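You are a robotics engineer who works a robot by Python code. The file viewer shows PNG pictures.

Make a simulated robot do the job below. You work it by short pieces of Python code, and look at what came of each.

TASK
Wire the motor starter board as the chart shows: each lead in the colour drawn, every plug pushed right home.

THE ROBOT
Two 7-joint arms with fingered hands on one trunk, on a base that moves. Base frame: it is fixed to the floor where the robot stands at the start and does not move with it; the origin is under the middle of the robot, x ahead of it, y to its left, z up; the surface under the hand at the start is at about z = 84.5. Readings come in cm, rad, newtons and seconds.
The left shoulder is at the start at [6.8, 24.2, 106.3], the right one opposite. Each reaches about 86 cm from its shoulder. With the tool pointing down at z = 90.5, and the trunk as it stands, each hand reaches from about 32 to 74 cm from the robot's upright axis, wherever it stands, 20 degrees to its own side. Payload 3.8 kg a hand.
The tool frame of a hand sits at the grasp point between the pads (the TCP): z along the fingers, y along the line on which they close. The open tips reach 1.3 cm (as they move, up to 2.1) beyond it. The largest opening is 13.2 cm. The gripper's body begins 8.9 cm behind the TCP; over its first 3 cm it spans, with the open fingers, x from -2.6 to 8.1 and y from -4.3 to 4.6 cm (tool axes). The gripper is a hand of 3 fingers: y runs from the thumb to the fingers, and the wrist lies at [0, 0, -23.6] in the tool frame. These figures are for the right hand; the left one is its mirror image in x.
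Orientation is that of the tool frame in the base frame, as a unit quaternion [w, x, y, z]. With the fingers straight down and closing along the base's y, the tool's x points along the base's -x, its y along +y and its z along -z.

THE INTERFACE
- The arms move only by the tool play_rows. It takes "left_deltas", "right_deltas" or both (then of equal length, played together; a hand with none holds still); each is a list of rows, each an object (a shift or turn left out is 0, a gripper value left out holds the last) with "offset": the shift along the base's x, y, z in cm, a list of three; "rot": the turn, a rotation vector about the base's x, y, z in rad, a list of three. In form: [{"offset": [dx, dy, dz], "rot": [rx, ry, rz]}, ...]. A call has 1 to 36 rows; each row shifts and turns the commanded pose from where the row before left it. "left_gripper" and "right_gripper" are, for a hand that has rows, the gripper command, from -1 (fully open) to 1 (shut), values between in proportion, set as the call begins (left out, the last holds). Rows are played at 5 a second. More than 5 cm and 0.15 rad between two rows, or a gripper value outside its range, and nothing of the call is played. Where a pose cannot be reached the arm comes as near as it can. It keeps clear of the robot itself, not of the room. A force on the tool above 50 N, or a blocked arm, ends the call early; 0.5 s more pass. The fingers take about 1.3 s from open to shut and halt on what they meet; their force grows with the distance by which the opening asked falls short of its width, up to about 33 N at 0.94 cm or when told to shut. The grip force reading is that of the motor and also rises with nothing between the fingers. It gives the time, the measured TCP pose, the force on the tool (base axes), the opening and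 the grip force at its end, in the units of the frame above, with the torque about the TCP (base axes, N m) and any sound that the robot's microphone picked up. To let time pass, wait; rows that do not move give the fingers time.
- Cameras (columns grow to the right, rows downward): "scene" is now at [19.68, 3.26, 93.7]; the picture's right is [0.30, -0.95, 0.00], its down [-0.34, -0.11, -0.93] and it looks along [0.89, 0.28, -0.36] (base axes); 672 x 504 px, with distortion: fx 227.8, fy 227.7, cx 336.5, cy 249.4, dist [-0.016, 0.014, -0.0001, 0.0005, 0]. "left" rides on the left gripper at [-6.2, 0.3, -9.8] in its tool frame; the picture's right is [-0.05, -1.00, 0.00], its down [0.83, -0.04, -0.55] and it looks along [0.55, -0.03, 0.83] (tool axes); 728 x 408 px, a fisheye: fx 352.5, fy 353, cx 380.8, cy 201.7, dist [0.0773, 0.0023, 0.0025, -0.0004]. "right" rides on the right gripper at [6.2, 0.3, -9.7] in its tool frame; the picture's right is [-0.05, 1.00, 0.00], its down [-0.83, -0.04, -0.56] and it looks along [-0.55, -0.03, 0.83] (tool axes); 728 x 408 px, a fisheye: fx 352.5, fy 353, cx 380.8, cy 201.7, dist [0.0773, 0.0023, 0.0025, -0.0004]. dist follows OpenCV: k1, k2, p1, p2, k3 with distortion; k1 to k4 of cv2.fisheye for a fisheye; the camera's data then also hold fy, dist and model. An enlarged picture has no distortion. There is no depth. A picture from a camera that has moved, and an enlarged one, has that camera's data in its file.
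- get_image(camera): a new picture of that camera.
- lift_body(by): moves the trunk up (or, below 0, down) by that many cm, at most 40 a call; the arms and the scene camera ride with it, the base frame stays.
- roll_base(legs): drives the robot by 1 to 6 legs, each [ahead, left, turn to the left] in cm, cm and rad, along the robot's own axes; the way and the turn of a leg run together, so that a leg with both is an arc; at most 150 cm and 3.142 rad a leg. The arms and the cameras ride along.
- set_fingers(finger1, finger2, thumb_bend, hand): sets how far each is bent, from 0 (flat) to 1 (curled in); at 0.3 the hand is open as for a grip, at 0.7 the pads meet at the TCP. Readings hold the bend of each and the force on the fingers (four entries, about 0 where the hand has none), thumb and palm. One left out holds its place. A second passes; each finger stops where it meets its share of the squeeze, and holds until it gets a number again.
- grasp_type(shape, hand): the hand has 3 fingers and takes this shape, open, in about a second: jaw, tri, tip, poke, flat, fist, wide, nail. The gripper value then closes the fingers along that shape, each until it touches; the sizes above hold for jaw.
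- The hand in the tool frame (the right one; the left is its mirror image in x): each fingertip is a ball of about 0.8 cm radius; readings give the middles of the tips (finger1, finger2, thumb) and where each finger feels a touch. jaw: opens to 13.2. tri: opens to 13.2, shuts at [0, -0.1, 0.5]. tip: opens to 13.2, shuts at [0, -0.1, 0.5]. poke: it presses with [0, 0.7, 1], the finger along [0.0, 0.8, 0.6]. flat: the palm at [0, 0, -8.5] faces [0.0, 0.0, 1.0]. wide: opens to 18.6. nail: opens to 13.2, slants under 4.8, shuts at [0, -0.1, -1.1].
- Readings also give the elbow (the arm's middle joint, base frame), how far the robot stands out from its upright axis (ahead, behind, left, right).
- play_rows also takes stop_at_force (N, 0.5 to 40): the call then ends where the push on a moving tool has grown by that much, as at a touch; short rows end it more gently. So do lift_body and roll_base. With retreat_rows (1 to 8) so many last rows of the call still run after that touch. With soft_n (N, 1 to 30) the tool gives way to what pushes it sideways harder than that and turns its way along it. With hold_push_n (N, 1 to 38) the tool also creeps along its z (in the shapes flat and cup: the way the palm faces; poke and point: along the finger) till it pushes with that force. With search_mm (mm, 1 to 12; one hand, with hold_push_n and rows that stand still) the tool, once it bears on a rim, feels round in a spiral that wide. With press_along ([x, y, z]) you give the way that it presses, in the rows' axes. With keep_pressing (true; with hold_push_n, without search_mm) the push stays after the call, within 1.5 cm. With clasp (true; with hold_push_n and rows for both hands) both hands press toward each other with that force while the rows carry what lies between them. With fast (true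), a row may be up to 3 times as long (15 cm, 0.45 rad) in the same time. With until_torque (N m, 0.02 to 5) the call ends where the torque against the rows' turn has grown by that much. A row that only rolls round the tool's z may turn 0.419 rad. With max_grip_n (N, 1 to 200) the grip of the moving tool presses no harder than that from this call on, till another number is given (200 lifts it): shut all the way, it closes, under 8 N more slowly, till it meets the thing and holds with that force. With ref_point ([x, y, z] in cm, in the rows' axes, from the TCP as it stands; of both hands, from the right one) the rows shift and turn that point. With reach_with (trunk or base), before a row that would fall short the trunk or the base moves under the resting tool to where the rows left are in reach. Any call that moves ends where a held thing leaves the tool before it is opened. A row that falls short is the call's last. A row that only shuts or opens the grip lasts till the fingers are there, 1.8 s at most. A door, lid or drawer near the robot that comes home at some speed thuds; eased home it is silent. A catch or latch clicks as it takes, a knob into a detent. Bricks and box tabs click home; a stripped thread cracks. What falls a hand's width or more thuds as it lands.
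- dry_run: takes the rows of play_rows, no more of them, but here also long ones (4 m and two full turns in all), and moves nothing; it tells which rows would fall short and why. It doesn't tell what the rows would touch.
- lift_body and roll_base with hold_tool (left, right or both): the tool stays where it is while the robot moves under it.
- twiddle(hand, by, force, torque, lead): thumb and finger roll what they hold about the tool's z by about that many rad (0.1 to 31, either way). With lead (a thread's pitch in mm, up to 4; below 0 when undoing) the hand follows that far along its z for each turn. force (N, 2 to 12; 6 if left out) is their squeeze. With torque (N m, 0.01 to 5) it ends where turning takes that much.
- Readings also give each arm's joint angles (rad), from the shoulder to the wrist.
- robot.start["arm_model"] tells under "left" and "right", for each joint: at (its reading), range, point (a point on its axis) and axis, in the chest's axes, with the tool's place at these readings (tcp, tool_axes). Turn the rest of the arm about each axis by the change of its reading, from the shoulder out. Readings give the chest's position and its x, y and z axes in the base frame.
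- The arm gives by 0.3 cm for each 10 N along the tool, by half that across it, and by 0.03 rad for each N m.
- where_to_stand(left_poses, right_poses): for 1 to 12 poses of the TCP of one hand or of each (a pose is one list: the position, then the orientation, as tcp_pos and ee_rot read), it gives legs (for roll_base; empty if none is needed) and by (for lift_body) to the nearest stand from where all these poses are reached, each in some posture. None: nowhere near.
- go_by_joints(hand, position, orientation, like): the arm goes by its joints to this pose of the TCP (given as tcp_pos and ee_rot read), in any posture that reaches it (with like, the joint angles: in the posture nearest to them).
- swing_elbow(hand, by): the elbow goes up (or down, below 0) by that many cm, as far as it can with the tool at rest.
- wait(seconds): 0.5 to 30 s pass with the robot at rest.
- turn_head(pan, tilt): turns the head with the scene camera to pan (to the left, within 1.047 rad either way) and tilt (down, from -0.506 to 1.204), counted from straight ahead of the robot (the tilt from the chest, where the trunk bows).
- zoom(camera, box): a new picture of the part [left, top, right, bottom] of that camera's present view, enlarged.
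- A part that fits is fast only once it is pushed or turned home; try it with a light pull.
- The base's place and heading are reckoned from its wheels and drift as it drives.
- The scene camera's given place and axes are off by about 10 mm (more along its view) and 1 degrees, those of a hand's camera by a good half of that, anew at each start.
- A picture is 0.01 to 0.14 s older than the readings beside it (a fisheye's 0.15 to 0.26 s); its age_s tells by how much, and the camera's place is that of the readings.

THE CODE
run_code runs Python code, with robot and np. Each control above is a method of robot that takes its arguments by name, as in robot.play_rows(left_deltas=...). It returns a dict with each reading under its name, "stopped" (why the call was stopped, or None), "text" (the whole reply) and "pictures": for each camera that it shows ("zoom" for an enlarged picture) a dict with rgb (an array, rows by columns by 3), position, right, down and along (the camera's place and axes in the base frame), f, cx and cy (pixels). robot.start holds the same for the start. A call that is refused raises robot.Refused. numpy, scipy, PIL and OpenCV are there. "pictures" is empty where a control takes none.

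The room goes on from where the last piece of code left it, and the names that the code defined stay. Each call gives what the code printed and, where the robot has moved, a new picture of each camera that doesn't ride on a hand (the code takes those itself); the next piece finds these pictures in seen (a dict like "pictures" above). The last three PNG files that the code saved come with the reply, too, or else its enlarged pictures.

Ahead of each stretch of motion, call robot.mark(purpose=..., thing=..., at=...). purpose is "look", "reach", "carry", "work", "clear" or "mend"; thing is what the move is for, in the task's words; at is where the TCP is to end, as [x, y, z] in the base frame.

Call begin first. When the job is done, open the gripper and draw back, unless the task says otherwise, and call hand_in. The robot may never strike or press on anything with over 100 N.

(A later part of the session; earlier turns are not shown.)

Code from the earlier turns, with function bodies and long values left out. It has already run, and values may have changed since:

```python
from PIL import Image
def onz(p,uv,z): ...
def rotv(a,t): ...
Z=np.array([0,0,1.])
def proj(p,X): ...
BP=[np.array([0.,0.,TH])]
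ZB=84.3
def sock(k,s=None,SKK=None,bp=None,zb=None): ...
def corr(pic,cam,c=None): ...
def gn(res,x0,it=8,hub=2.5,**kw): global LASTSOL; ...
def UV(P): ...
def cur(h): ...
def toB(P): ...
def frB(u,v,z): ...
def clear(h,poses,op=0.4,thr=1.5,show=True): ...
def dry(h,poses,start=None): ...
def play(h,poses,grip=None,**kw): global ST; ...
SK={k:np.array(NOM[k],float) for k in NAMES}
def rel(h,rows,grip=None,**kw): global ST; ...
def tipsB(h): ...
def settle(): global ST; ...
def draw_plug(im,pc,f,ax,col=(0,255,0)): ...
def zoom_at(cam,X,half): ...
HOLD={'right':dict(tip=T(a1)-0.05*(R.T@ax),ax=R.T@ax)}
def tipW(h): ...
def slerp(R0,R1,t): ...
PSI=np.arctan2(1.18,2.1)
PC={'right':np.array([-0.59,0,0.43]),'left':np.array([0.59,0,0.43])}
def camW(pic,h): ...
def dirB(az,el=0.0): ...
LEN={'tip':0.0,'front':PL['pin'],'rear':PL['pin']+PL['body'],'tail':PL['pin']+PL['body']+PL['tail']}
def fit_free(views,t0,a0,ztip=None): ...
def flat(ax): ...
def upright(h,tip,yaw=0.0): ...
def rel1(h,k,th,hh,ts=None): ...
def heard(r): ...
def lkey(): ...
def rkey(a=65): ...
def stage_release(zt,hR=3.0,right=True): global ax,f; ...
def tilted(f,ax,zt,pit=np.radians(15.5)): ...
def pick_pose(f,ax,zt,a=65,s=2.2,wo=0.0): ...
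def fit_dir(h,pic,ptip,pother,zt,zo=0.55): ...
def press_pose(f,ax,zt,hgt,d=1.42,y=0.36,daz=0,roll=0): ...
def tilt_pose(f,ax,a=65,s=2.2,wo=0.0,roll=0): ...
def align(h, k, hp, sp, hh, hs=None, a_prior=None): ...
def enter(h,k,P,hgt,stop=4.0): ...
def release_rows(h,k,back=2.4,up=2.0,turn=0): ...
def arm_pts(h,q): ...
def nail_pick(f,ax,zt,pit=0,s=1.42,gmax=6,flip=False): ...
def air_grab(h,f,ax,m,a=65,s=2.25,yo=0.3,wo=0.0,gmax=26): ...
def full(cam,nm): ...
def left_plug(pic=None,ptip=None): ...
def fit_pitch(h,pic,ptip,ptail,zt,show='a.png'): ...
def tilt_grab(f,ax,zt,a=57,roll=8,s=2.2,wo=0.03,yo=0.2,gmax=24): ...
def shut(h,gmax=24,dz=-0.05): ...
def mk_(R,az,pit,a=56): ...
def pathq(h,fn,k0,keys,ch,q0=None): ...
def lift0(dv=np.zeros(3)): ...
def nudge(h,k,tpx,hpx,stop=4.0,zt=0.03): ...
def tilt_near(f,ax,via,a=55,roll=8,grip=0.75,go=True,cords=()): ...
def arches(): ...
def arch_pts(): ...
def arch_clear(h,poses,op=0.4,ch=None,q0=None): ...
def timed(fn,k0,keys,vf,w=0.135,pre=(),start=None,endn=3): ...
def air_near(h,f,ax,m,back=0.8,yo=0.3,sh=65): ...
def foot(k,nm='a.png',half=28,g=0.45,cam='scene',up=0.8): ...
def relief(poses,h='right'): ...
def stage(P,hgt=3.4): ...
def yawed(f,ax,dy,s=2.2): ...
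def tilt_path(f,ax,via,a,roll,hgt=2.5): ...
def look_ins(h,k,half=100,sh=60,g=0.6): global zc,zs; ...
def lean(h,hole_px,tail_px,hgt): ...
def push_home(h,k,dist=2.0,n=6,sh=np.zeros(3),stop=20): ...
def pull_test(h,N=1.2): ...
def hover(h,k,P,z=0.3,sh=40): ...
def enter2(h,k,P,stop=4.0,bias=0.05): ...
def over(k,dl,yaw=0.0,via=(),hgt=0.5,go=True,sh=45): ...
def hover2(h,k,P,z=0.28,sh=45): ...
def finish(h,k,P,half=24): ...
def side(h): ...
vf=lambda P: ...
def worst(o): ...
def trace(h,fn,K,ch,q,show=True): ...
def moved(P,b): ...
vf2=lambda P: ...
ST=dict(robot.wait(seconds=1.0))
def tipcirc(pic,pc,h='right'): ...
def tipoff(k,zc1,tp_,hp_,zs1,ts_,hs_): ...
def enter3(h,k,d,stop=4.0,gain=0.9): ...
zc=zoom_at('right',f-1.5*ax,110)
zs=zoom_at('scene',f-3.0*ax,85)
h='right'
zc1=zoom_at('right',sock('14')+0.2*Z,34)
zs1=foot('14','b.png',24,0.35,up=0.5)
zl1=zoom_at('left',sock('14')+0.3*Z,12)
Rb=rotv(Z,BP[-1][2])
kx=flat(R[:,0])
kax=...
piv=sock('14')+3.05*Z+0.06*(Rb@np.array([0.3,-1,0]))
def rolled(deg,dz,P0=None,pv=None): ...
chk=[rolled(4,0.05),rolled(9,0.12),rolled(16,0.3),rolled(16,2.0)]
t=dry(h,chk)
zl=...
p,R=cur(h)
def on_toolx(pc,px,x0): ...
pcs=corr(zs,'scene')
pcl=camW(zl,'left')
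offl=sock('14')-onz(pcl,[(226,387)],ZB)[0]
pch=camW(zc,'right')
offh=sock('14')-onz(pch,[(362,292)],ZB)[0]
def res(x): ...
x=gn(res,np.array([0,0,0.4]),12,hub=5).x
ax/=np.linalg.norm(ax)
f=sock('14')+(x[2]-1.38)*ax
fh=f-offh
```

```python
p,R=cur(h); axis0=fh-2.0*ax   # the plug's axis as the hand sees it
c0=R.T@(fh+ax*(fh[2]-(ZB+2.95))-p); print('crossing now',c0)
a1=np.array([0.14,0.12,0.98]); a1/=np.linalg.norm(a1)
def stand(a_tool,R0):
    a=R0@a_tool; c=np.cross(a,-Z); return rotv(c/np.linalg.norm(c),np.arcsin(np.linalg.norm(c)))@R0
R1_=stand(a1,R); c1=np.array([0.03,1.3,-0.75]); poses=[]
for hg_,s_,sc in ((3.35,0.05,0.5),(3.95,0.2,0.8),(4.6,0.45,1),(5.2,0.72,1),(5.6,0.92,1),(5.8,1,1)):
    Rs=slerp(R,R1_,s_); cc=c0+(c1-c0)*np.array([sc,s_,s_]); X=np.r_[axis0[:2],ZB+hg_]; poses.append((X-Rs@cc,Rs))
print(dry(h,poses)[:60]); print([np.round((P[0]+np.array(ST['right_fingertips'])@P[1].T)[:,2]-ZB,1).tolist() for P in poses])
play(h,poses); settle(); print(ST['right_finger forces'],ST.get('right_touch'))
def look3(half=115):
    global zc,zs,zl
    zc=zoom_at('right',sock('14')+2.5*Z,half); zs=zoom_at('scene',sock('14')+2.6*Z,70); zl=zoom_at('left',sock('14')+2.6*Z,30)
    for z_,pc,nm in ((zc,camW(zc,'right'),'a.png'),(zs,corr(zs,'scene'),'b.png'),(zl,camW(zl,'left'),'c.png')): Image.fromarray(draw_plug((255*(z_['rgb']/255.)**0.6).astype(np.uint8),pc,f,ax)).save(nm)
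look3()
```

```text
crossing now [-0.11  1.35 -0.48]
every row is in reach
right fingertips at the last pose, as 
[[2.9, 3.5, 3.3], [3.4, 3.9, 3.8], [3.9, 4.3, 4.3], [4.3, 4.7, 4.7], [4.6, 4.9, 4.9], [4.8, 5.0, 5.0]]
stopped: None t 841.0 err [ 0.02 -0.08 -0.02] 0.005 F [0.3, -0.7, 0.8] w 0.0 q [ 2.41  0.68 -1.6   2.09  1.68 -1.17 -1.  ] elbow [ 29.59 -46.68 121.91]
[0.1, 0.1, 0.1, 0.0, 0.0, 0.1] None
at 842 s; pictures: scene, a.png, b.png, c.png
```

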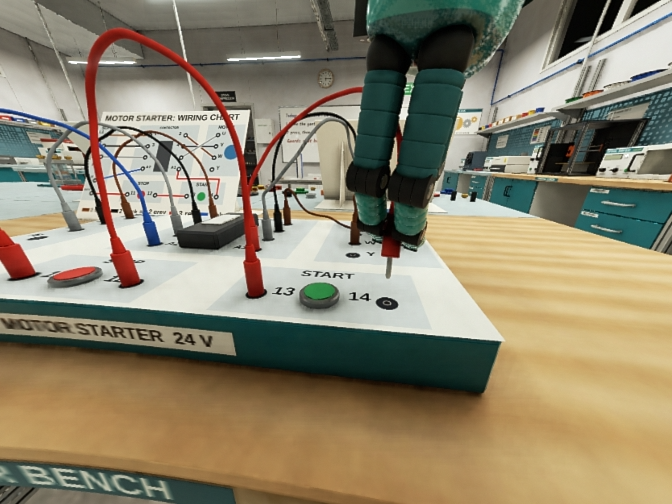

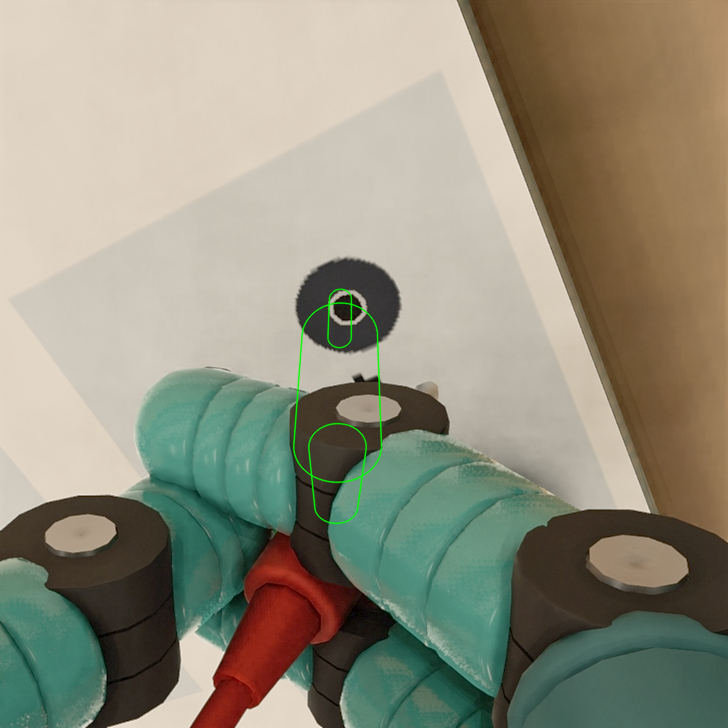

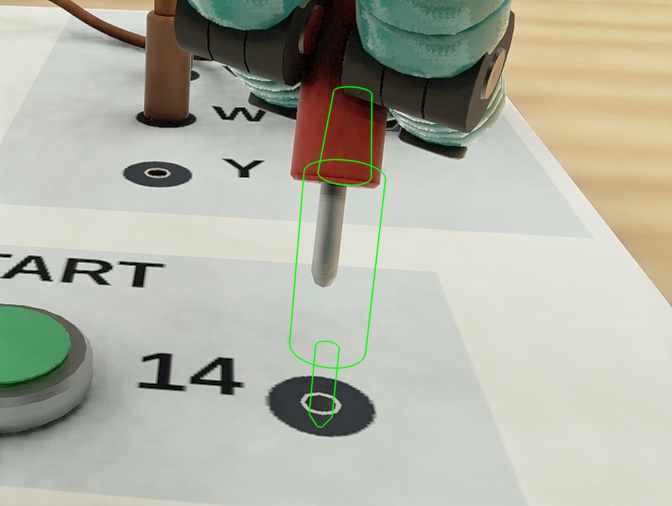

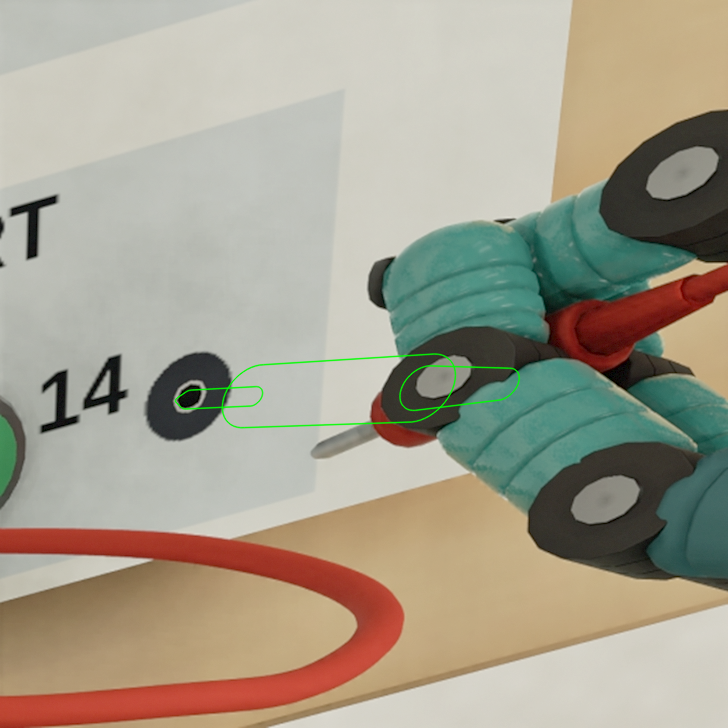

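```python
t_=frB(34.5,-14.4,ZB+2.6)
f,ax=fit_free([(camW(zc,'right'),{'tip':(430,382),'tail':(235,692)},.03),(corr(zs,'scene'),{'tip':(322,287),'front':(335,175)},.04),(camW(zl,'left'),{'tip':(312,455),'tail':(697,289)},.06)],t_,dirB(np.radians(160),np.radians(-70)))
p,R=cur('right'); print('tool: tip',R.T@(f+1.38*ax-p),'front',R.T@(f-p),'rear',R.T@(f-2.78*ax-p),'ax',R.T@ax,ST['right_bend'])
robot.mark(purpose='mend',thing='grip on the slipped plug',at=p.tolist())
r=robot.set_fingers(thumb_bend=0.77,hand='right'); ST=dict(r); print(r['stopped'],ST['right_bend'],ST['right_fingertips'],ST['right_finger forces'],ST.get('right_touch'),ST['right_finger_force'])
settle(); print(ST['right_bend'],ST['right_fingertips'],ST['right_finger forces'],ST.get('right_touch'))
def look3(half=115):
    global zc,zs,zl
    c=f-1.0*ax; zc=zoom_at('right',c,half); zs=zoom_at('scene',c,70); zl=zoom_at('left',c,30)
    for z_,pc,nm in ((zc,camW(zc,'right'),'a.png'),(zs,corr(zs,'scene'),'b.png'),(zl,camW(zl,'left'),'c.png')): Image.fromarray(draw_plug((255*(z_['rgb']/255.)**0.6).astype(np.uint8),pc,f,ax)).save(nm)
look3()
```

```text
tip [ 34.84 -14.15  87.11] az -187.5 pitch 65.4 res [ 0.  -2.3  0.6 -2.1  0.2 -1.5  0.4 -2.4  3.6  3.1  2.3  0.1  2.1]
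tool: tip [0.76 2.9  2.19] front [0.4  2.22 1.05] rear [-0.34  0.83 -1.24] ax [0.27 0.5  0.82] [0.73, 0.72, 0.7]
None [0.74, 0.72, 0.75] [[1.21, -0.01, 0.32], [-1.15, 0.19, 0.44], [-0.08, -0.07, -0.01]] [0.0, 0.1, 0.0, 0.0, 0.0, 0.1] None 0.1
[0.74, 0.72, 0.75] [[1.21, -0.01, 0.32], [-1.15, 0.19, 0.44], [-0.08, -0.07, -0.01]] [0.0, 0.0, 0.0, 0.0, 0.0, 0.0] None
at 843 s; pictures: scene, a.png, b.png, c.png
```

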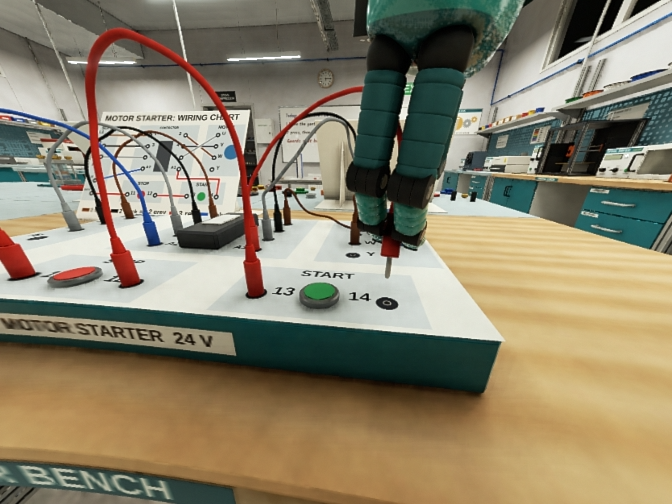

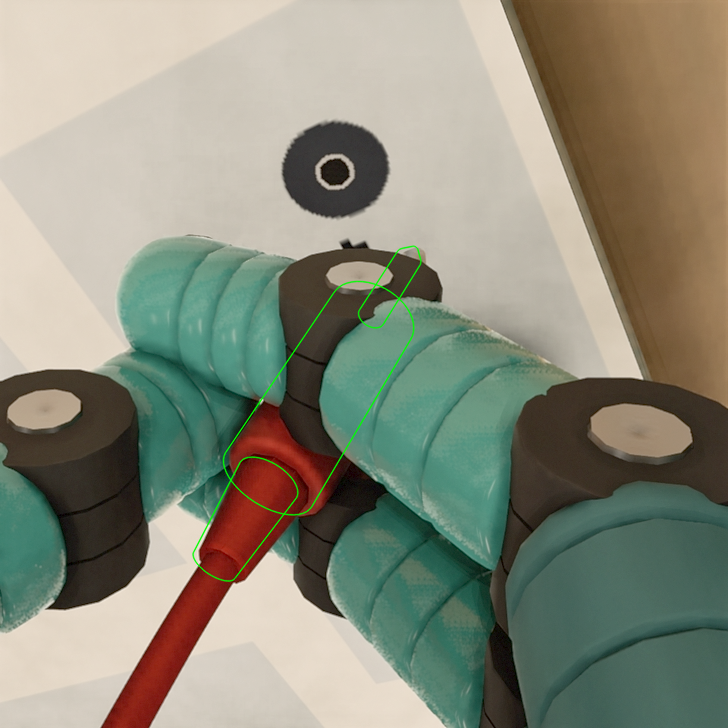

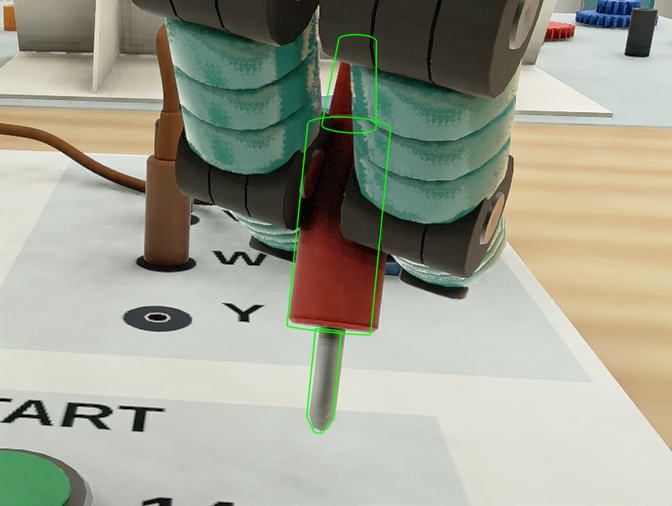

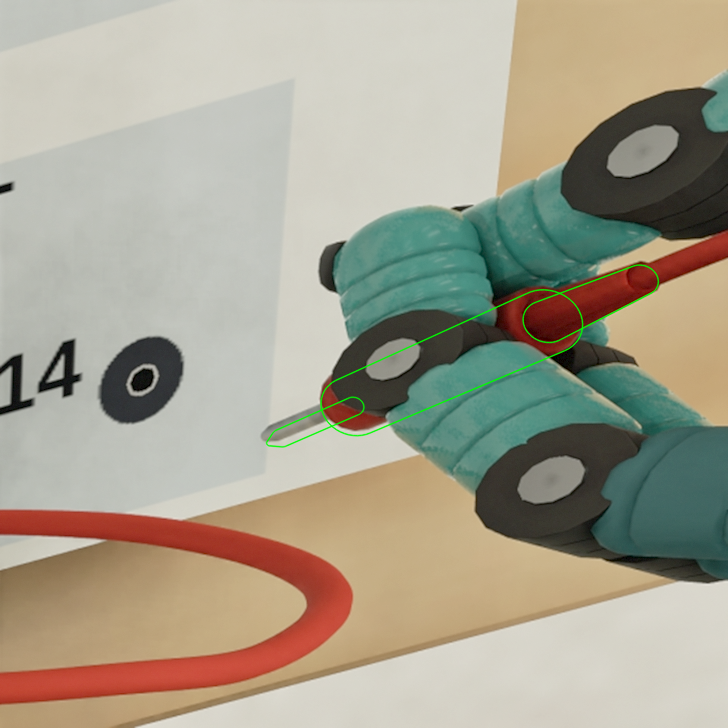

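```python
r=robot.set_fingers(thumb_bend=0.83,hand='right'); ST=dict(r); print(r['stopped'],ST['right_bend'],ST['right_fingertips'],ST['right_finger forces'],ST.get('right_touch'),ST['right_finger_force'])
settle(); print(ST['right_bend'],ST['right_fingertips'],ST['right_finger forces'],ST.get('right_touch'))
look3()
```

```text
None [0.73, 0.72, 0.75] [[1.16, 0.08, 0.31], [-1.26, 0.31, 0.51], [-0.06, 0.07, -0.22]] [0.0, 0.2, 0.1, 0.1, 0.0, 0.1] None 0.2
[0.73, 0.72, 0.75] [[1.16, 0.08, 0.31], [-1.26, 0.31, 0.51], [-0.06, 0.07, -0.22]] [0.0, 0.3, 0.0, 0.0, 0.1, 0.0] None
at 845 s; pictures: scene, a.png, b.png, c.png
```

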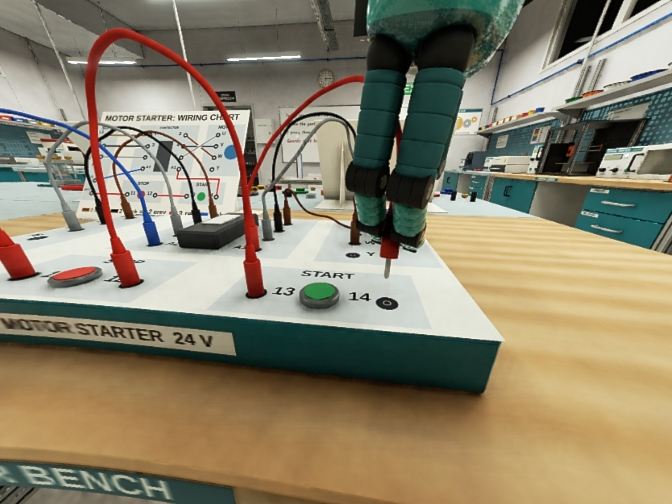

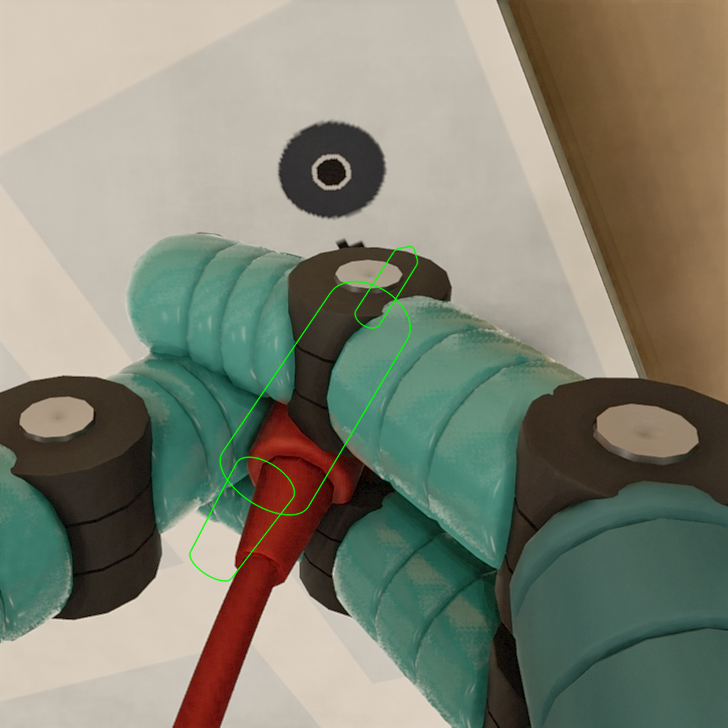

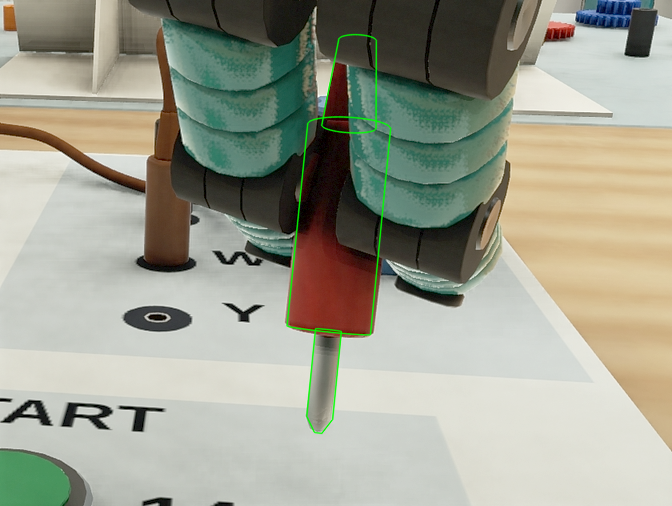

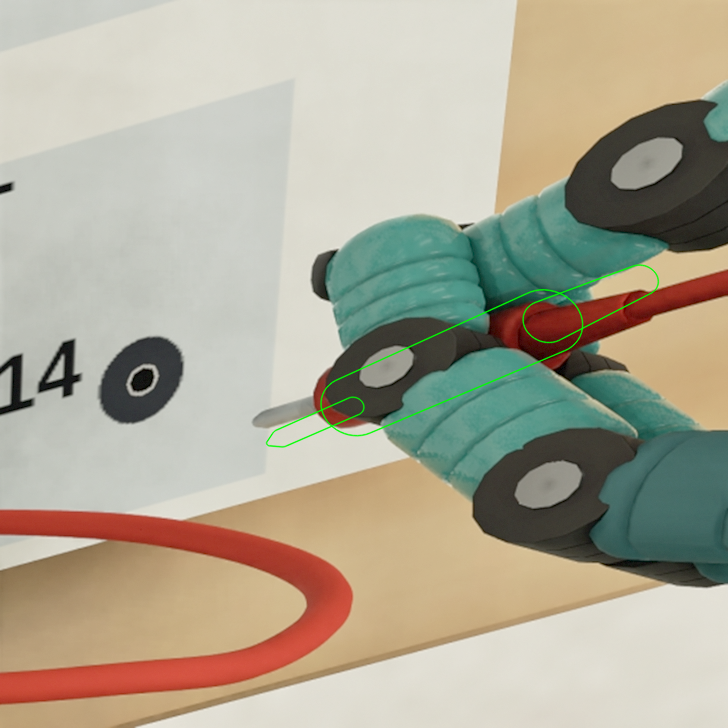

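```python
f,ax=fit_free([(camW(zc,'right'),{'rear':(299,466),'tail':(262,565)},.03),(corr(zs,'scene'),{'tip':(319,432),'front':(329,323)},.04),(camW(zl,'left'),{'tip':(253,422),'tail':(637,304)},.05)],f+1.38*ax,ax)
p,R=cur('right'); print('tool: tip',R.T@(f+1.38*ax-p),'front',R.T@(f-p),'rear',R.T@(f-2.78*ax-p),'ax',R.T@ax)
HOLD[h]=dict(tip=R.T@(f+1.38*ax-p),ax=R.T@ax)
P=upright(h,sock('14')+0.4*Z); t_,a_=tipW(h); tT=sock('14')+0.4*Z
poses=[]
for s_ in (0.12,0.34,0.58,0.8,0.94,1.0):
    Rs=slerp(R,P[1],s_); poses.append((t_+(tT-t_)*s_-Rs@HOLD[h]['tip'],Rs))
kx=flat(P[1][:,0]); kax=np.cross(Z,kx)
if np.cross(kax,kx)[2]>0: kax=-kax
chk=[rolled(10,0.8,poses[-1],sock('14')+3.6*Z),rolled(19,1.0,poses[-1],sock('14')+3.6*Z),rolled(19,2.0,poses[-1],sock('14')+3.6*Z)]
t=dry(h,poses+chk); print(t[:200]); clear(h,poses+chk,-1.2,thr=3); print([np.round((Q[0]+np.array(ST['right_fingertips'])@Q[1].T)[:,2]-ZB,1).tolist() for Q in [poses[-1]]+chk])
```

```text
tip [ 35.23 -14.15  86.86] az -189.4 pitch 75.2 res [-0.  -3.4  3.5 -2.7 -1.  -1.7  1.  -1.5  4.6  2.2  0.   0.3  4.5]
tool: tip [0.63 2.59 2.5 ] front [0.33 2.1  1.24] rear [-0.26  1.1  -1.28] ax [0.21 0.36 0.91]
every row is in reach
right fingertips at the last pose, as now bent (base frame): [[40.2, -5.8, 85.2], [40.4, -3.7, 86.2], [40.1, -5.0, 86.2]]
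clear {'board': (-0.07, 'f1', 8), 'start': (2.41, 'f2', 8)}
[[3.2, 3.4, 3.9], [2.2, 2.9, 3.1], [1.8, 2.9, 2.9], [0.8, 1.9, 1.9]]
at 845 s; pictures: scene
```

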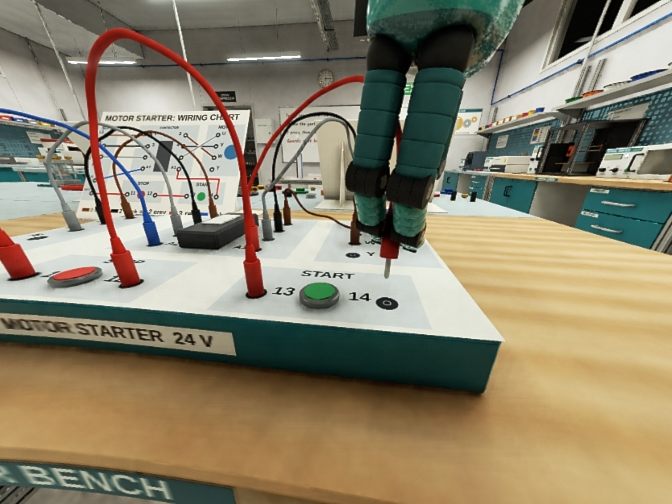

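```python
robot.mark(purpose='mend',thing='slipped plug to socket 14',at=poses[-1][0].tolist())
play(h,poses); settle(); print(ST['right_finger forces'],ST.get('right_touch'))
def close3():
    global zc1,zs1,zl1
    zc1=zoom_at('right',sock('14')+0.2*Z,40); Image.fromarray((255*(zc1['rgb']/255.)**0.4).astype(np.uint8)).save('a.png')
    zs1=foot('14','b.png',30,0.35,up=0.6)
    zl1=zoom_at('left',sock('14')+2.2*Z,26); Image.fromarray((255*(zl1['rgb']/255.)**0.4).astype(np.uint8)).save('c.png')
close3()
```

```text
stopped: None t 846.3 err [ 0.03  0.1  -0.19] 0.004 F [-0.3, -0.3, 0.9] w 0.0 q [ 2.45  0.61 -1.68  2.26  1.33 -1.21 -0.67] elbow [ 30.15 -43.88 122.69]
[0.1, 0.2, 0.0, 0.1, 0.1, 0.0] None
at 847 s; pictures: scene, a.png, b.png, c.png
```

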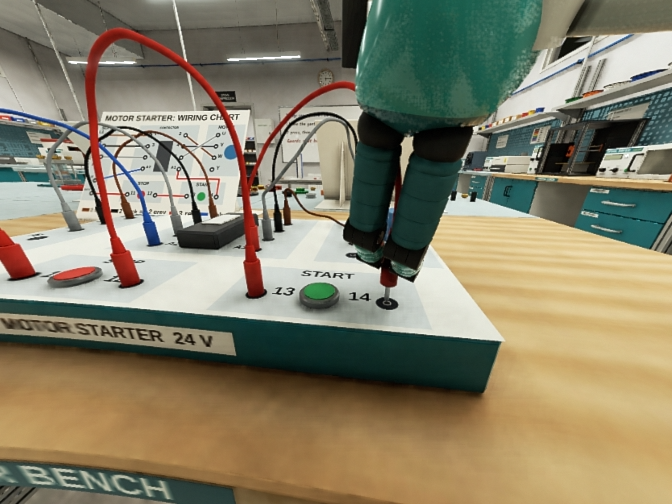

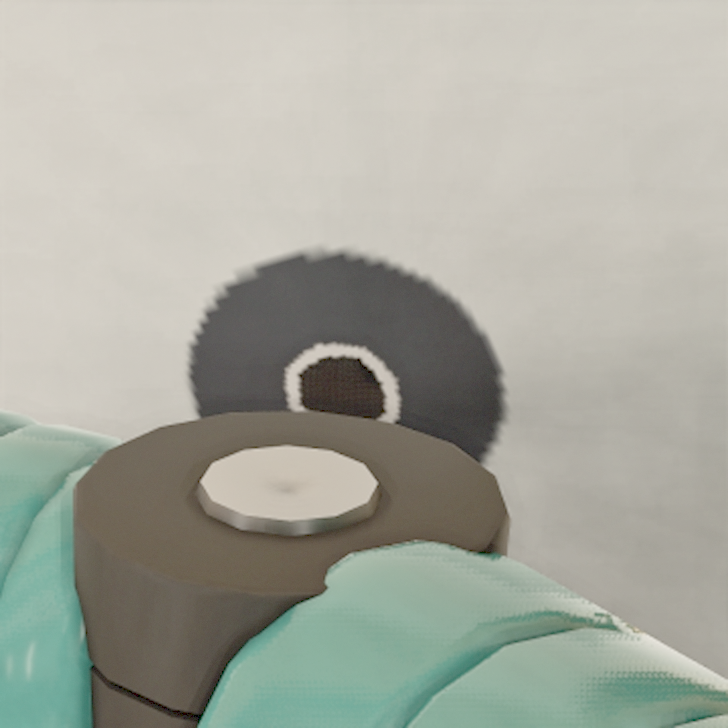

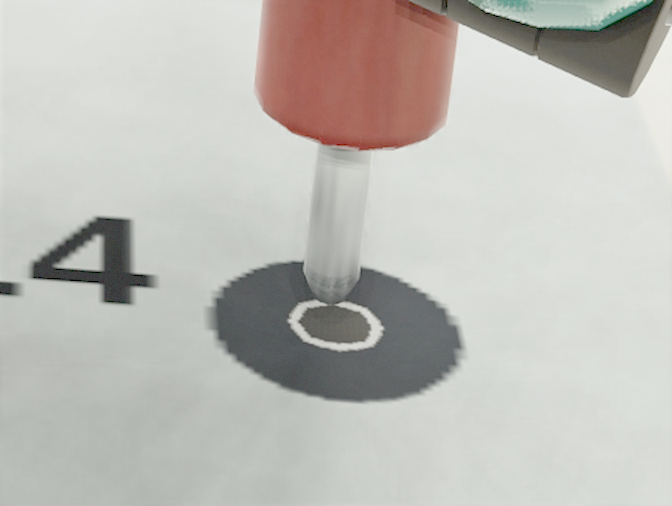

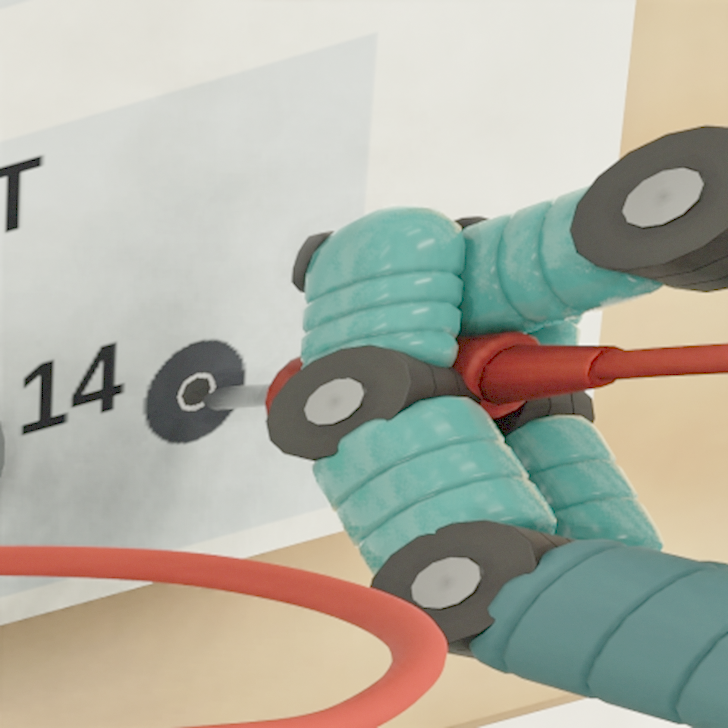

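```python
def tipoff2(k,views):
    V=[]
    for pc,t_,h_ in views:
        pc['position']=pc['position']+sock(k)-onz(pc,[h_],ZB)[0]; V.append((pc,t_))
    fn=lambda x: np.concatenate([(proj(pc,x)[0]-t_)/(pc['f']/np.linalg.norm(x-pc['position'])) for pc,t_ in V])
    x=sock(k)+0.2*Z
    for _ in range(5):
        J=np.array([(fn(x+1e-3*e)-fn(x))/1e-3 for e in np.eye(3)]).T; x=x-np.linalg.lstsq(J,fn(x),rcond=None)[0]
    d=sock(k)-x; print('hole-tip',rotv(Z,-BP[-1][2])@d,'res',np.round(fn(x),3)); return d
d=tipoff2('14',[(camW(zl1,'left'),(208,400),(197,391)),(corr(zs1,'scene'),(331,298),(336,325))]); hg=-d[2]; dd=d*[1,1,0]*0.8
z0=cur(h)[0][2]; rel(h,[dd-0.05*Z,-(hg)*Z,-0.15*Z,-0.12*Z]); settle(); print('depth',z0-cur(h)[0][2]-hg,ST['right_finger forces'],ST.get('right_touch')); close3()
```

```text
hole-tip [ 0.14 -0.08 -0.27] res [ 0.01 -0.   -0.02  0.01]
stopped: None t 847.8 posB [ 37.45 -15.24  87.43] F [0.1, 0.2, 0.2] w 0.0 ff 0.6 fF [0.0, 0.1, 0.0, 0.1, 0.0, 0.0]
depth 0.36896197215659754 [0.1, 0.2, 0.0, 0.0, 0.0, 0.1] None
at 848 s; pictures: scene, a.png, b.png, c.png
```

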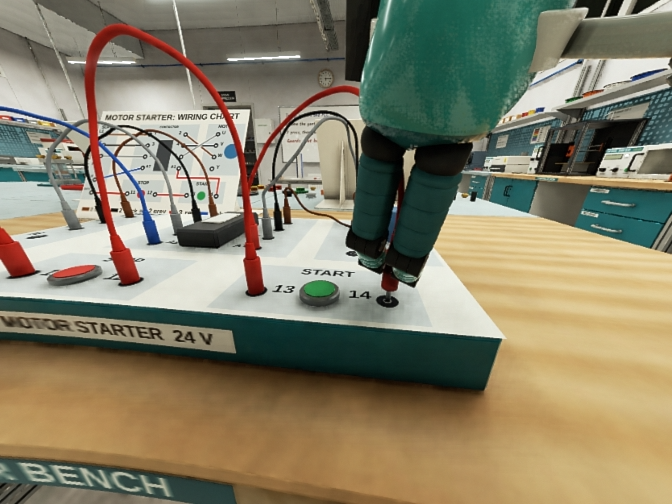

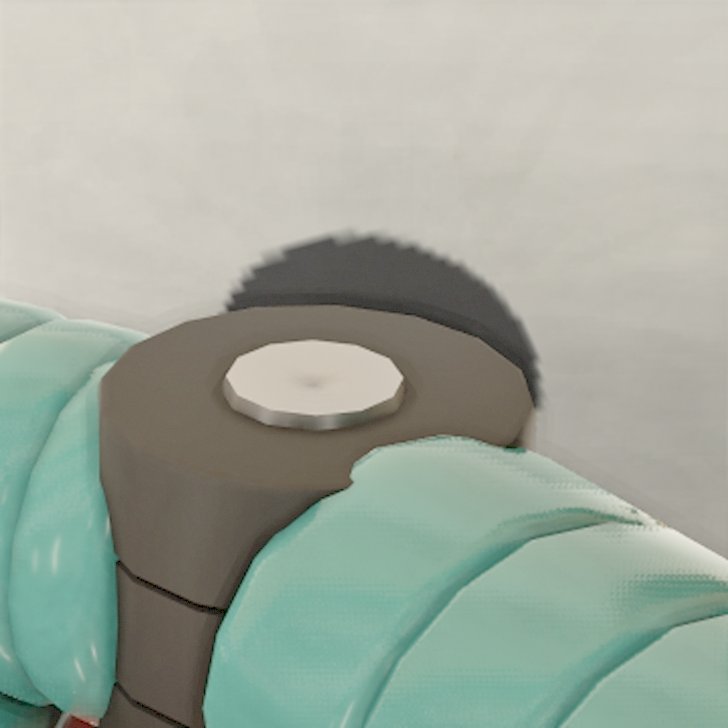

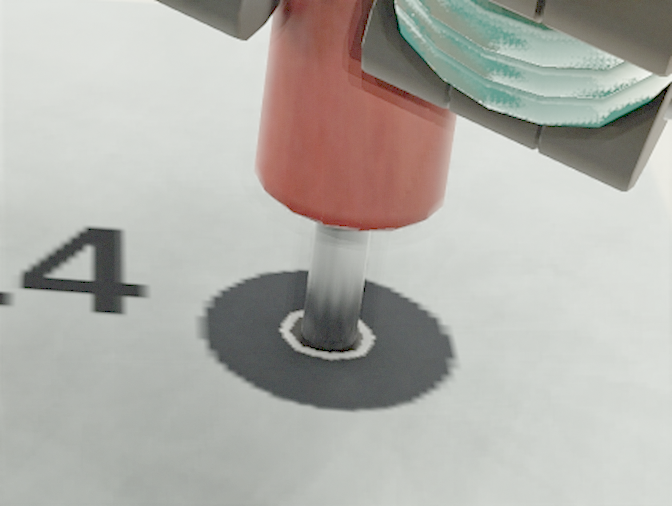

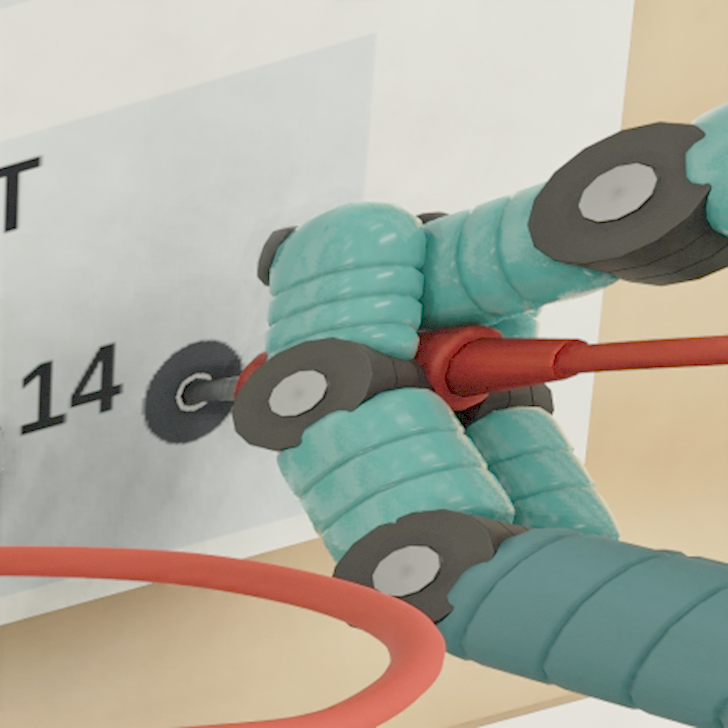

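```python
p,R=cur(h); piv=p+R@np.array([-0.03,1.37,-0.6]); print(toB(piv)[0]-np.r_[SK['14'][:2],ZB])
kx=flat(R[:,0]); kax=np.cross(Z,kx)
if np.cross(kax,kx)[2]>0: kax=-kax
robot.mark(purpose='mend',thing='slipped plug into socket 14',at=(p-0.6*Z).tolist())
play(h,[rolled(a_,0.0) for a_ in (3,7,11,14.5,17)],stop_at_force=7); settle(); print(ST['right_finger forces'],ST.get('right_touch'),ST['right_mean force'],tipsB(h)[:,2]-ZB,np.degrees(np.arcsin(-cur(h)[1][2,0]))); close3()
```

```text
[ 0.08 -0.16  2.96]
stopped: None t 849.8 err [-0.13 -0.01  0.01] 0.007 F [-0.4, -2.0, -0.2] w 0.0 q [ 2.33  0.75 -1.71  2.45  0.92 -1.13 -0.42] elbow [ 29.93 -49.47 119.31]
[0.0, 1.2, 0.0, 0.0, 0.0, 0.1] [None, [-0.69, 1.71, -0.91], None] [0.24, -2.33, -0.19] [2.05 2.97 2.95] 29.261458512061736
at 850 s; pictures: scene, a.png, b.png, c.png
```

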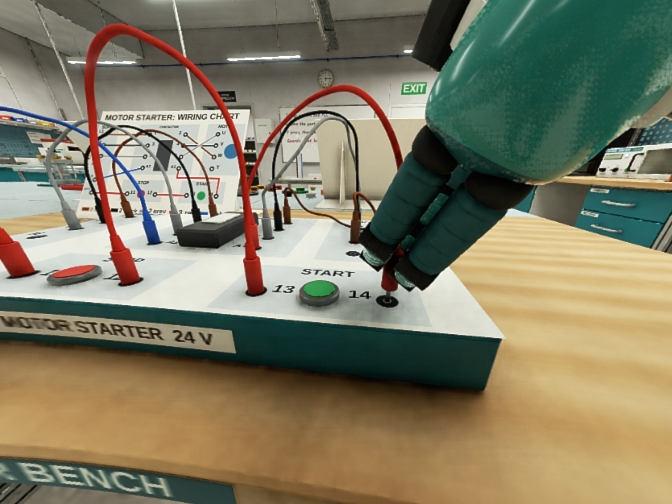

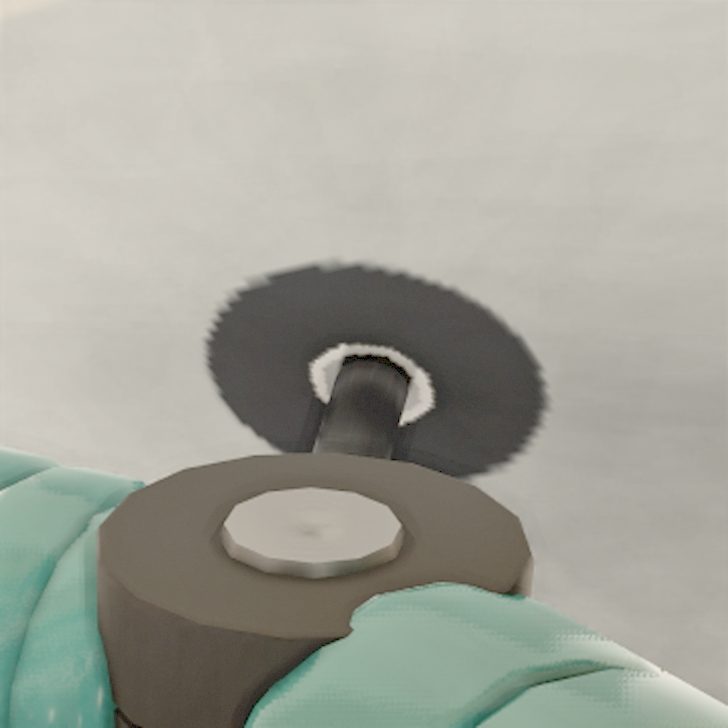

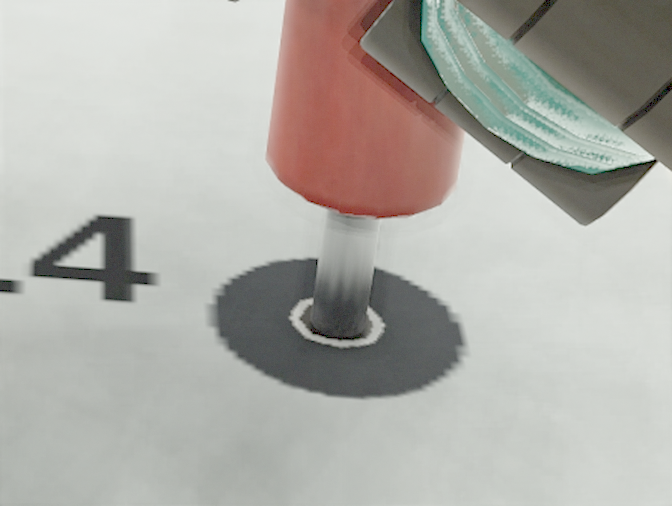

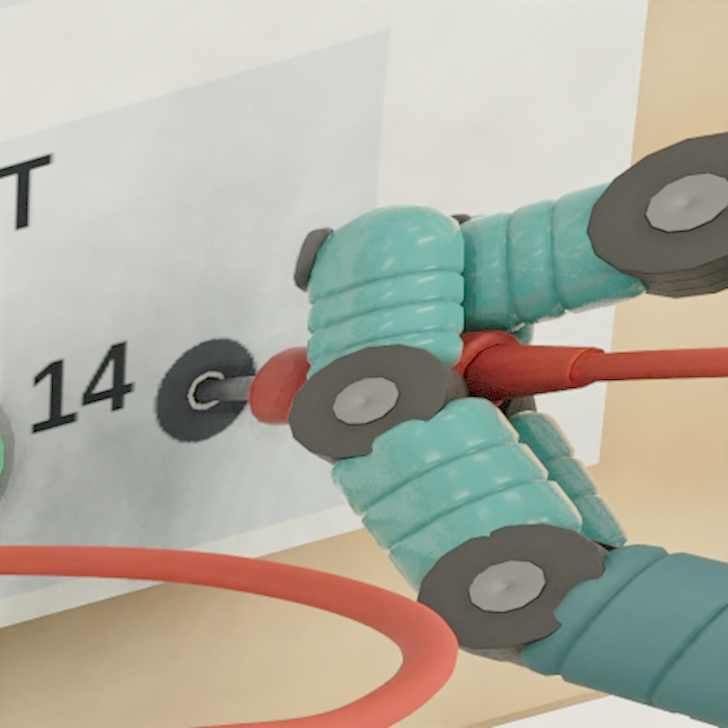

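```python
z0=cur(h)[0][2]; r=rel(h,[-0.2*Z,-0.25*Z,-0.25*Z,-0.2*Z],stop_at_force=9); print(heard(r)); settle(); print('down',z0-cur(h)[0][2],ST['right_finger forces'],ST.get('right_touch'),ST['right_mean force'],tipsB(h)[:,2]-ZB); close3()
```

```text
stopped: None t 851.6 posB [ 37.39 -15.11  86.82] F [0.6, -1.7, 4.1] w 0.0 ff 0.9 fF [0.0, 1.4, 0.0, 0.1, 0.1, 0.0]
[]
down 0.5800000000000125 [0.0, 1.3, 0.0, 0.0, 0.0, 0.0] [None, [-0.72, 1.62, -0.93], None] [0.37, -1.29, 4.9] [1.47 2.39 2.37]
at 852 s; pictures: scene, a.png, b.png, c.png
```

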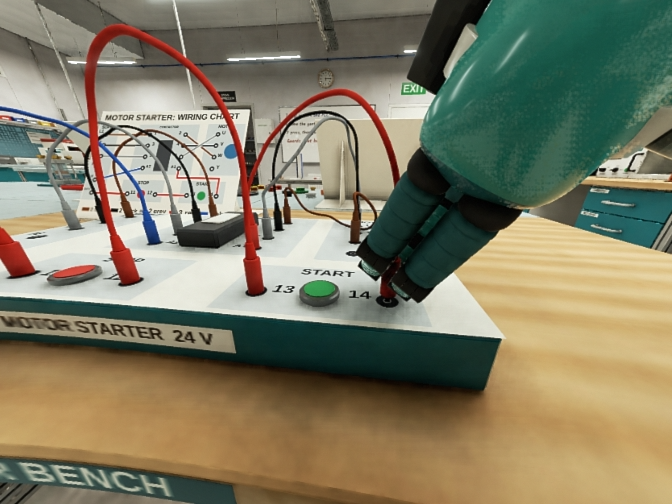

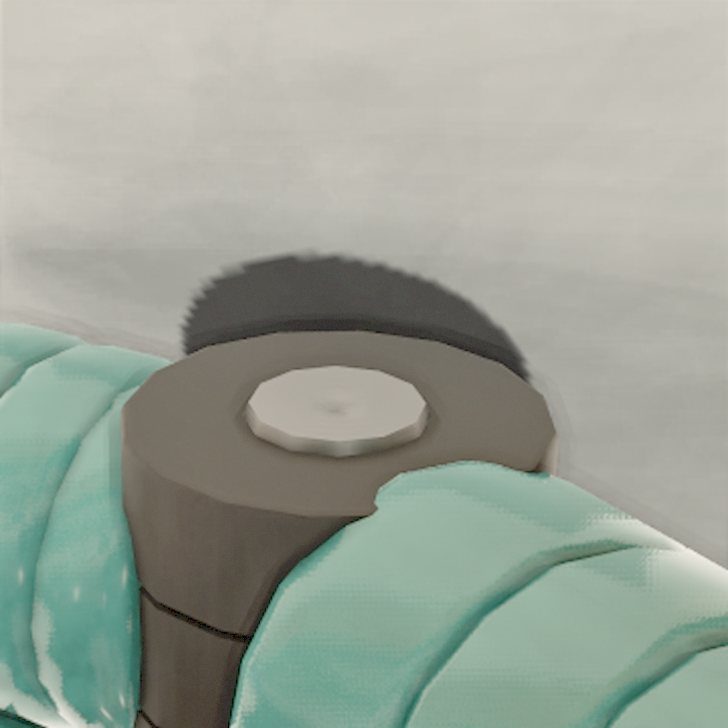

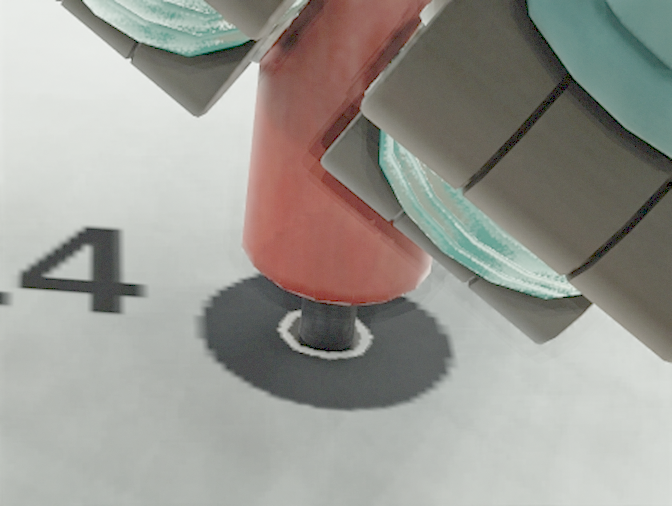

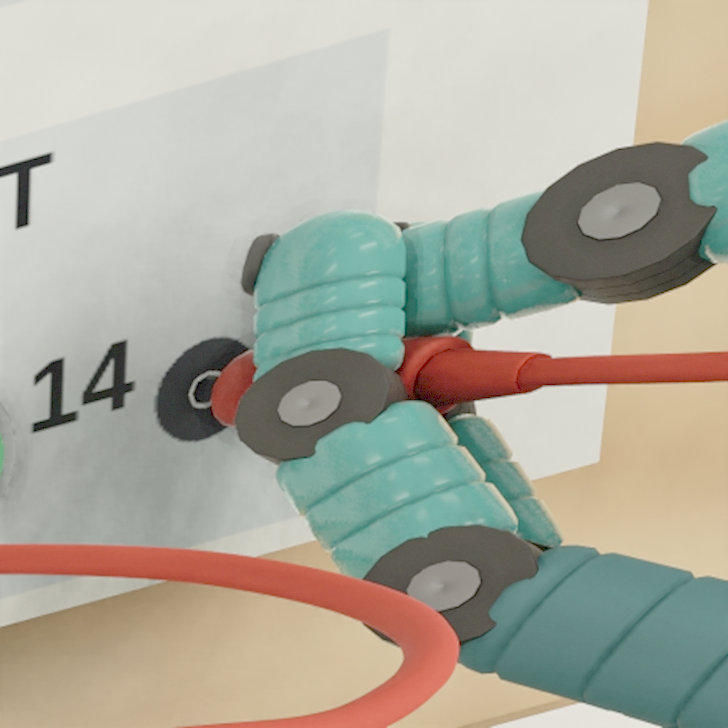

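```python
robot.mark(purpose='work',thing='plug into socket 14',at=(cur(h)[0]-0.5*Z).tolist())
z0=cur(h)[0][2]; r=rel(h,[-0.25*Z,-0.25*Z,-0.25*Z,-0.2*Z,np.zeros(3)],stop_at_force=11); print(heard(r)); print('down',z0-cur(h)[0][2],ST['right_finger forces'],ST.get('right_touch'),tipsB(h)[:,2]-ZB); close3()
```

```text
stopped: stopped in row 5 (right hand): the force on the tool changed by as much as was asked; the commanded pose now lies on the row's line, as far along as the tool got t 853.8 posB [ 37.35 -15.11  86.06] F [-0.8, -1.9, 3.2] w 0.0 ff 0.8 fF [0.1, 1.1, 0.0, 0.1, 0.0, 0.0]
[]
down 0.7599999999999909 [0.1, 1.1, 0.0, 0.1, 0.0, 0.0] [None, [-0.86, 1.82, -1.0], None] [0.83 1.63 1.61]
at 854 s; pictures: scene, a.png, b.png, c.png
```

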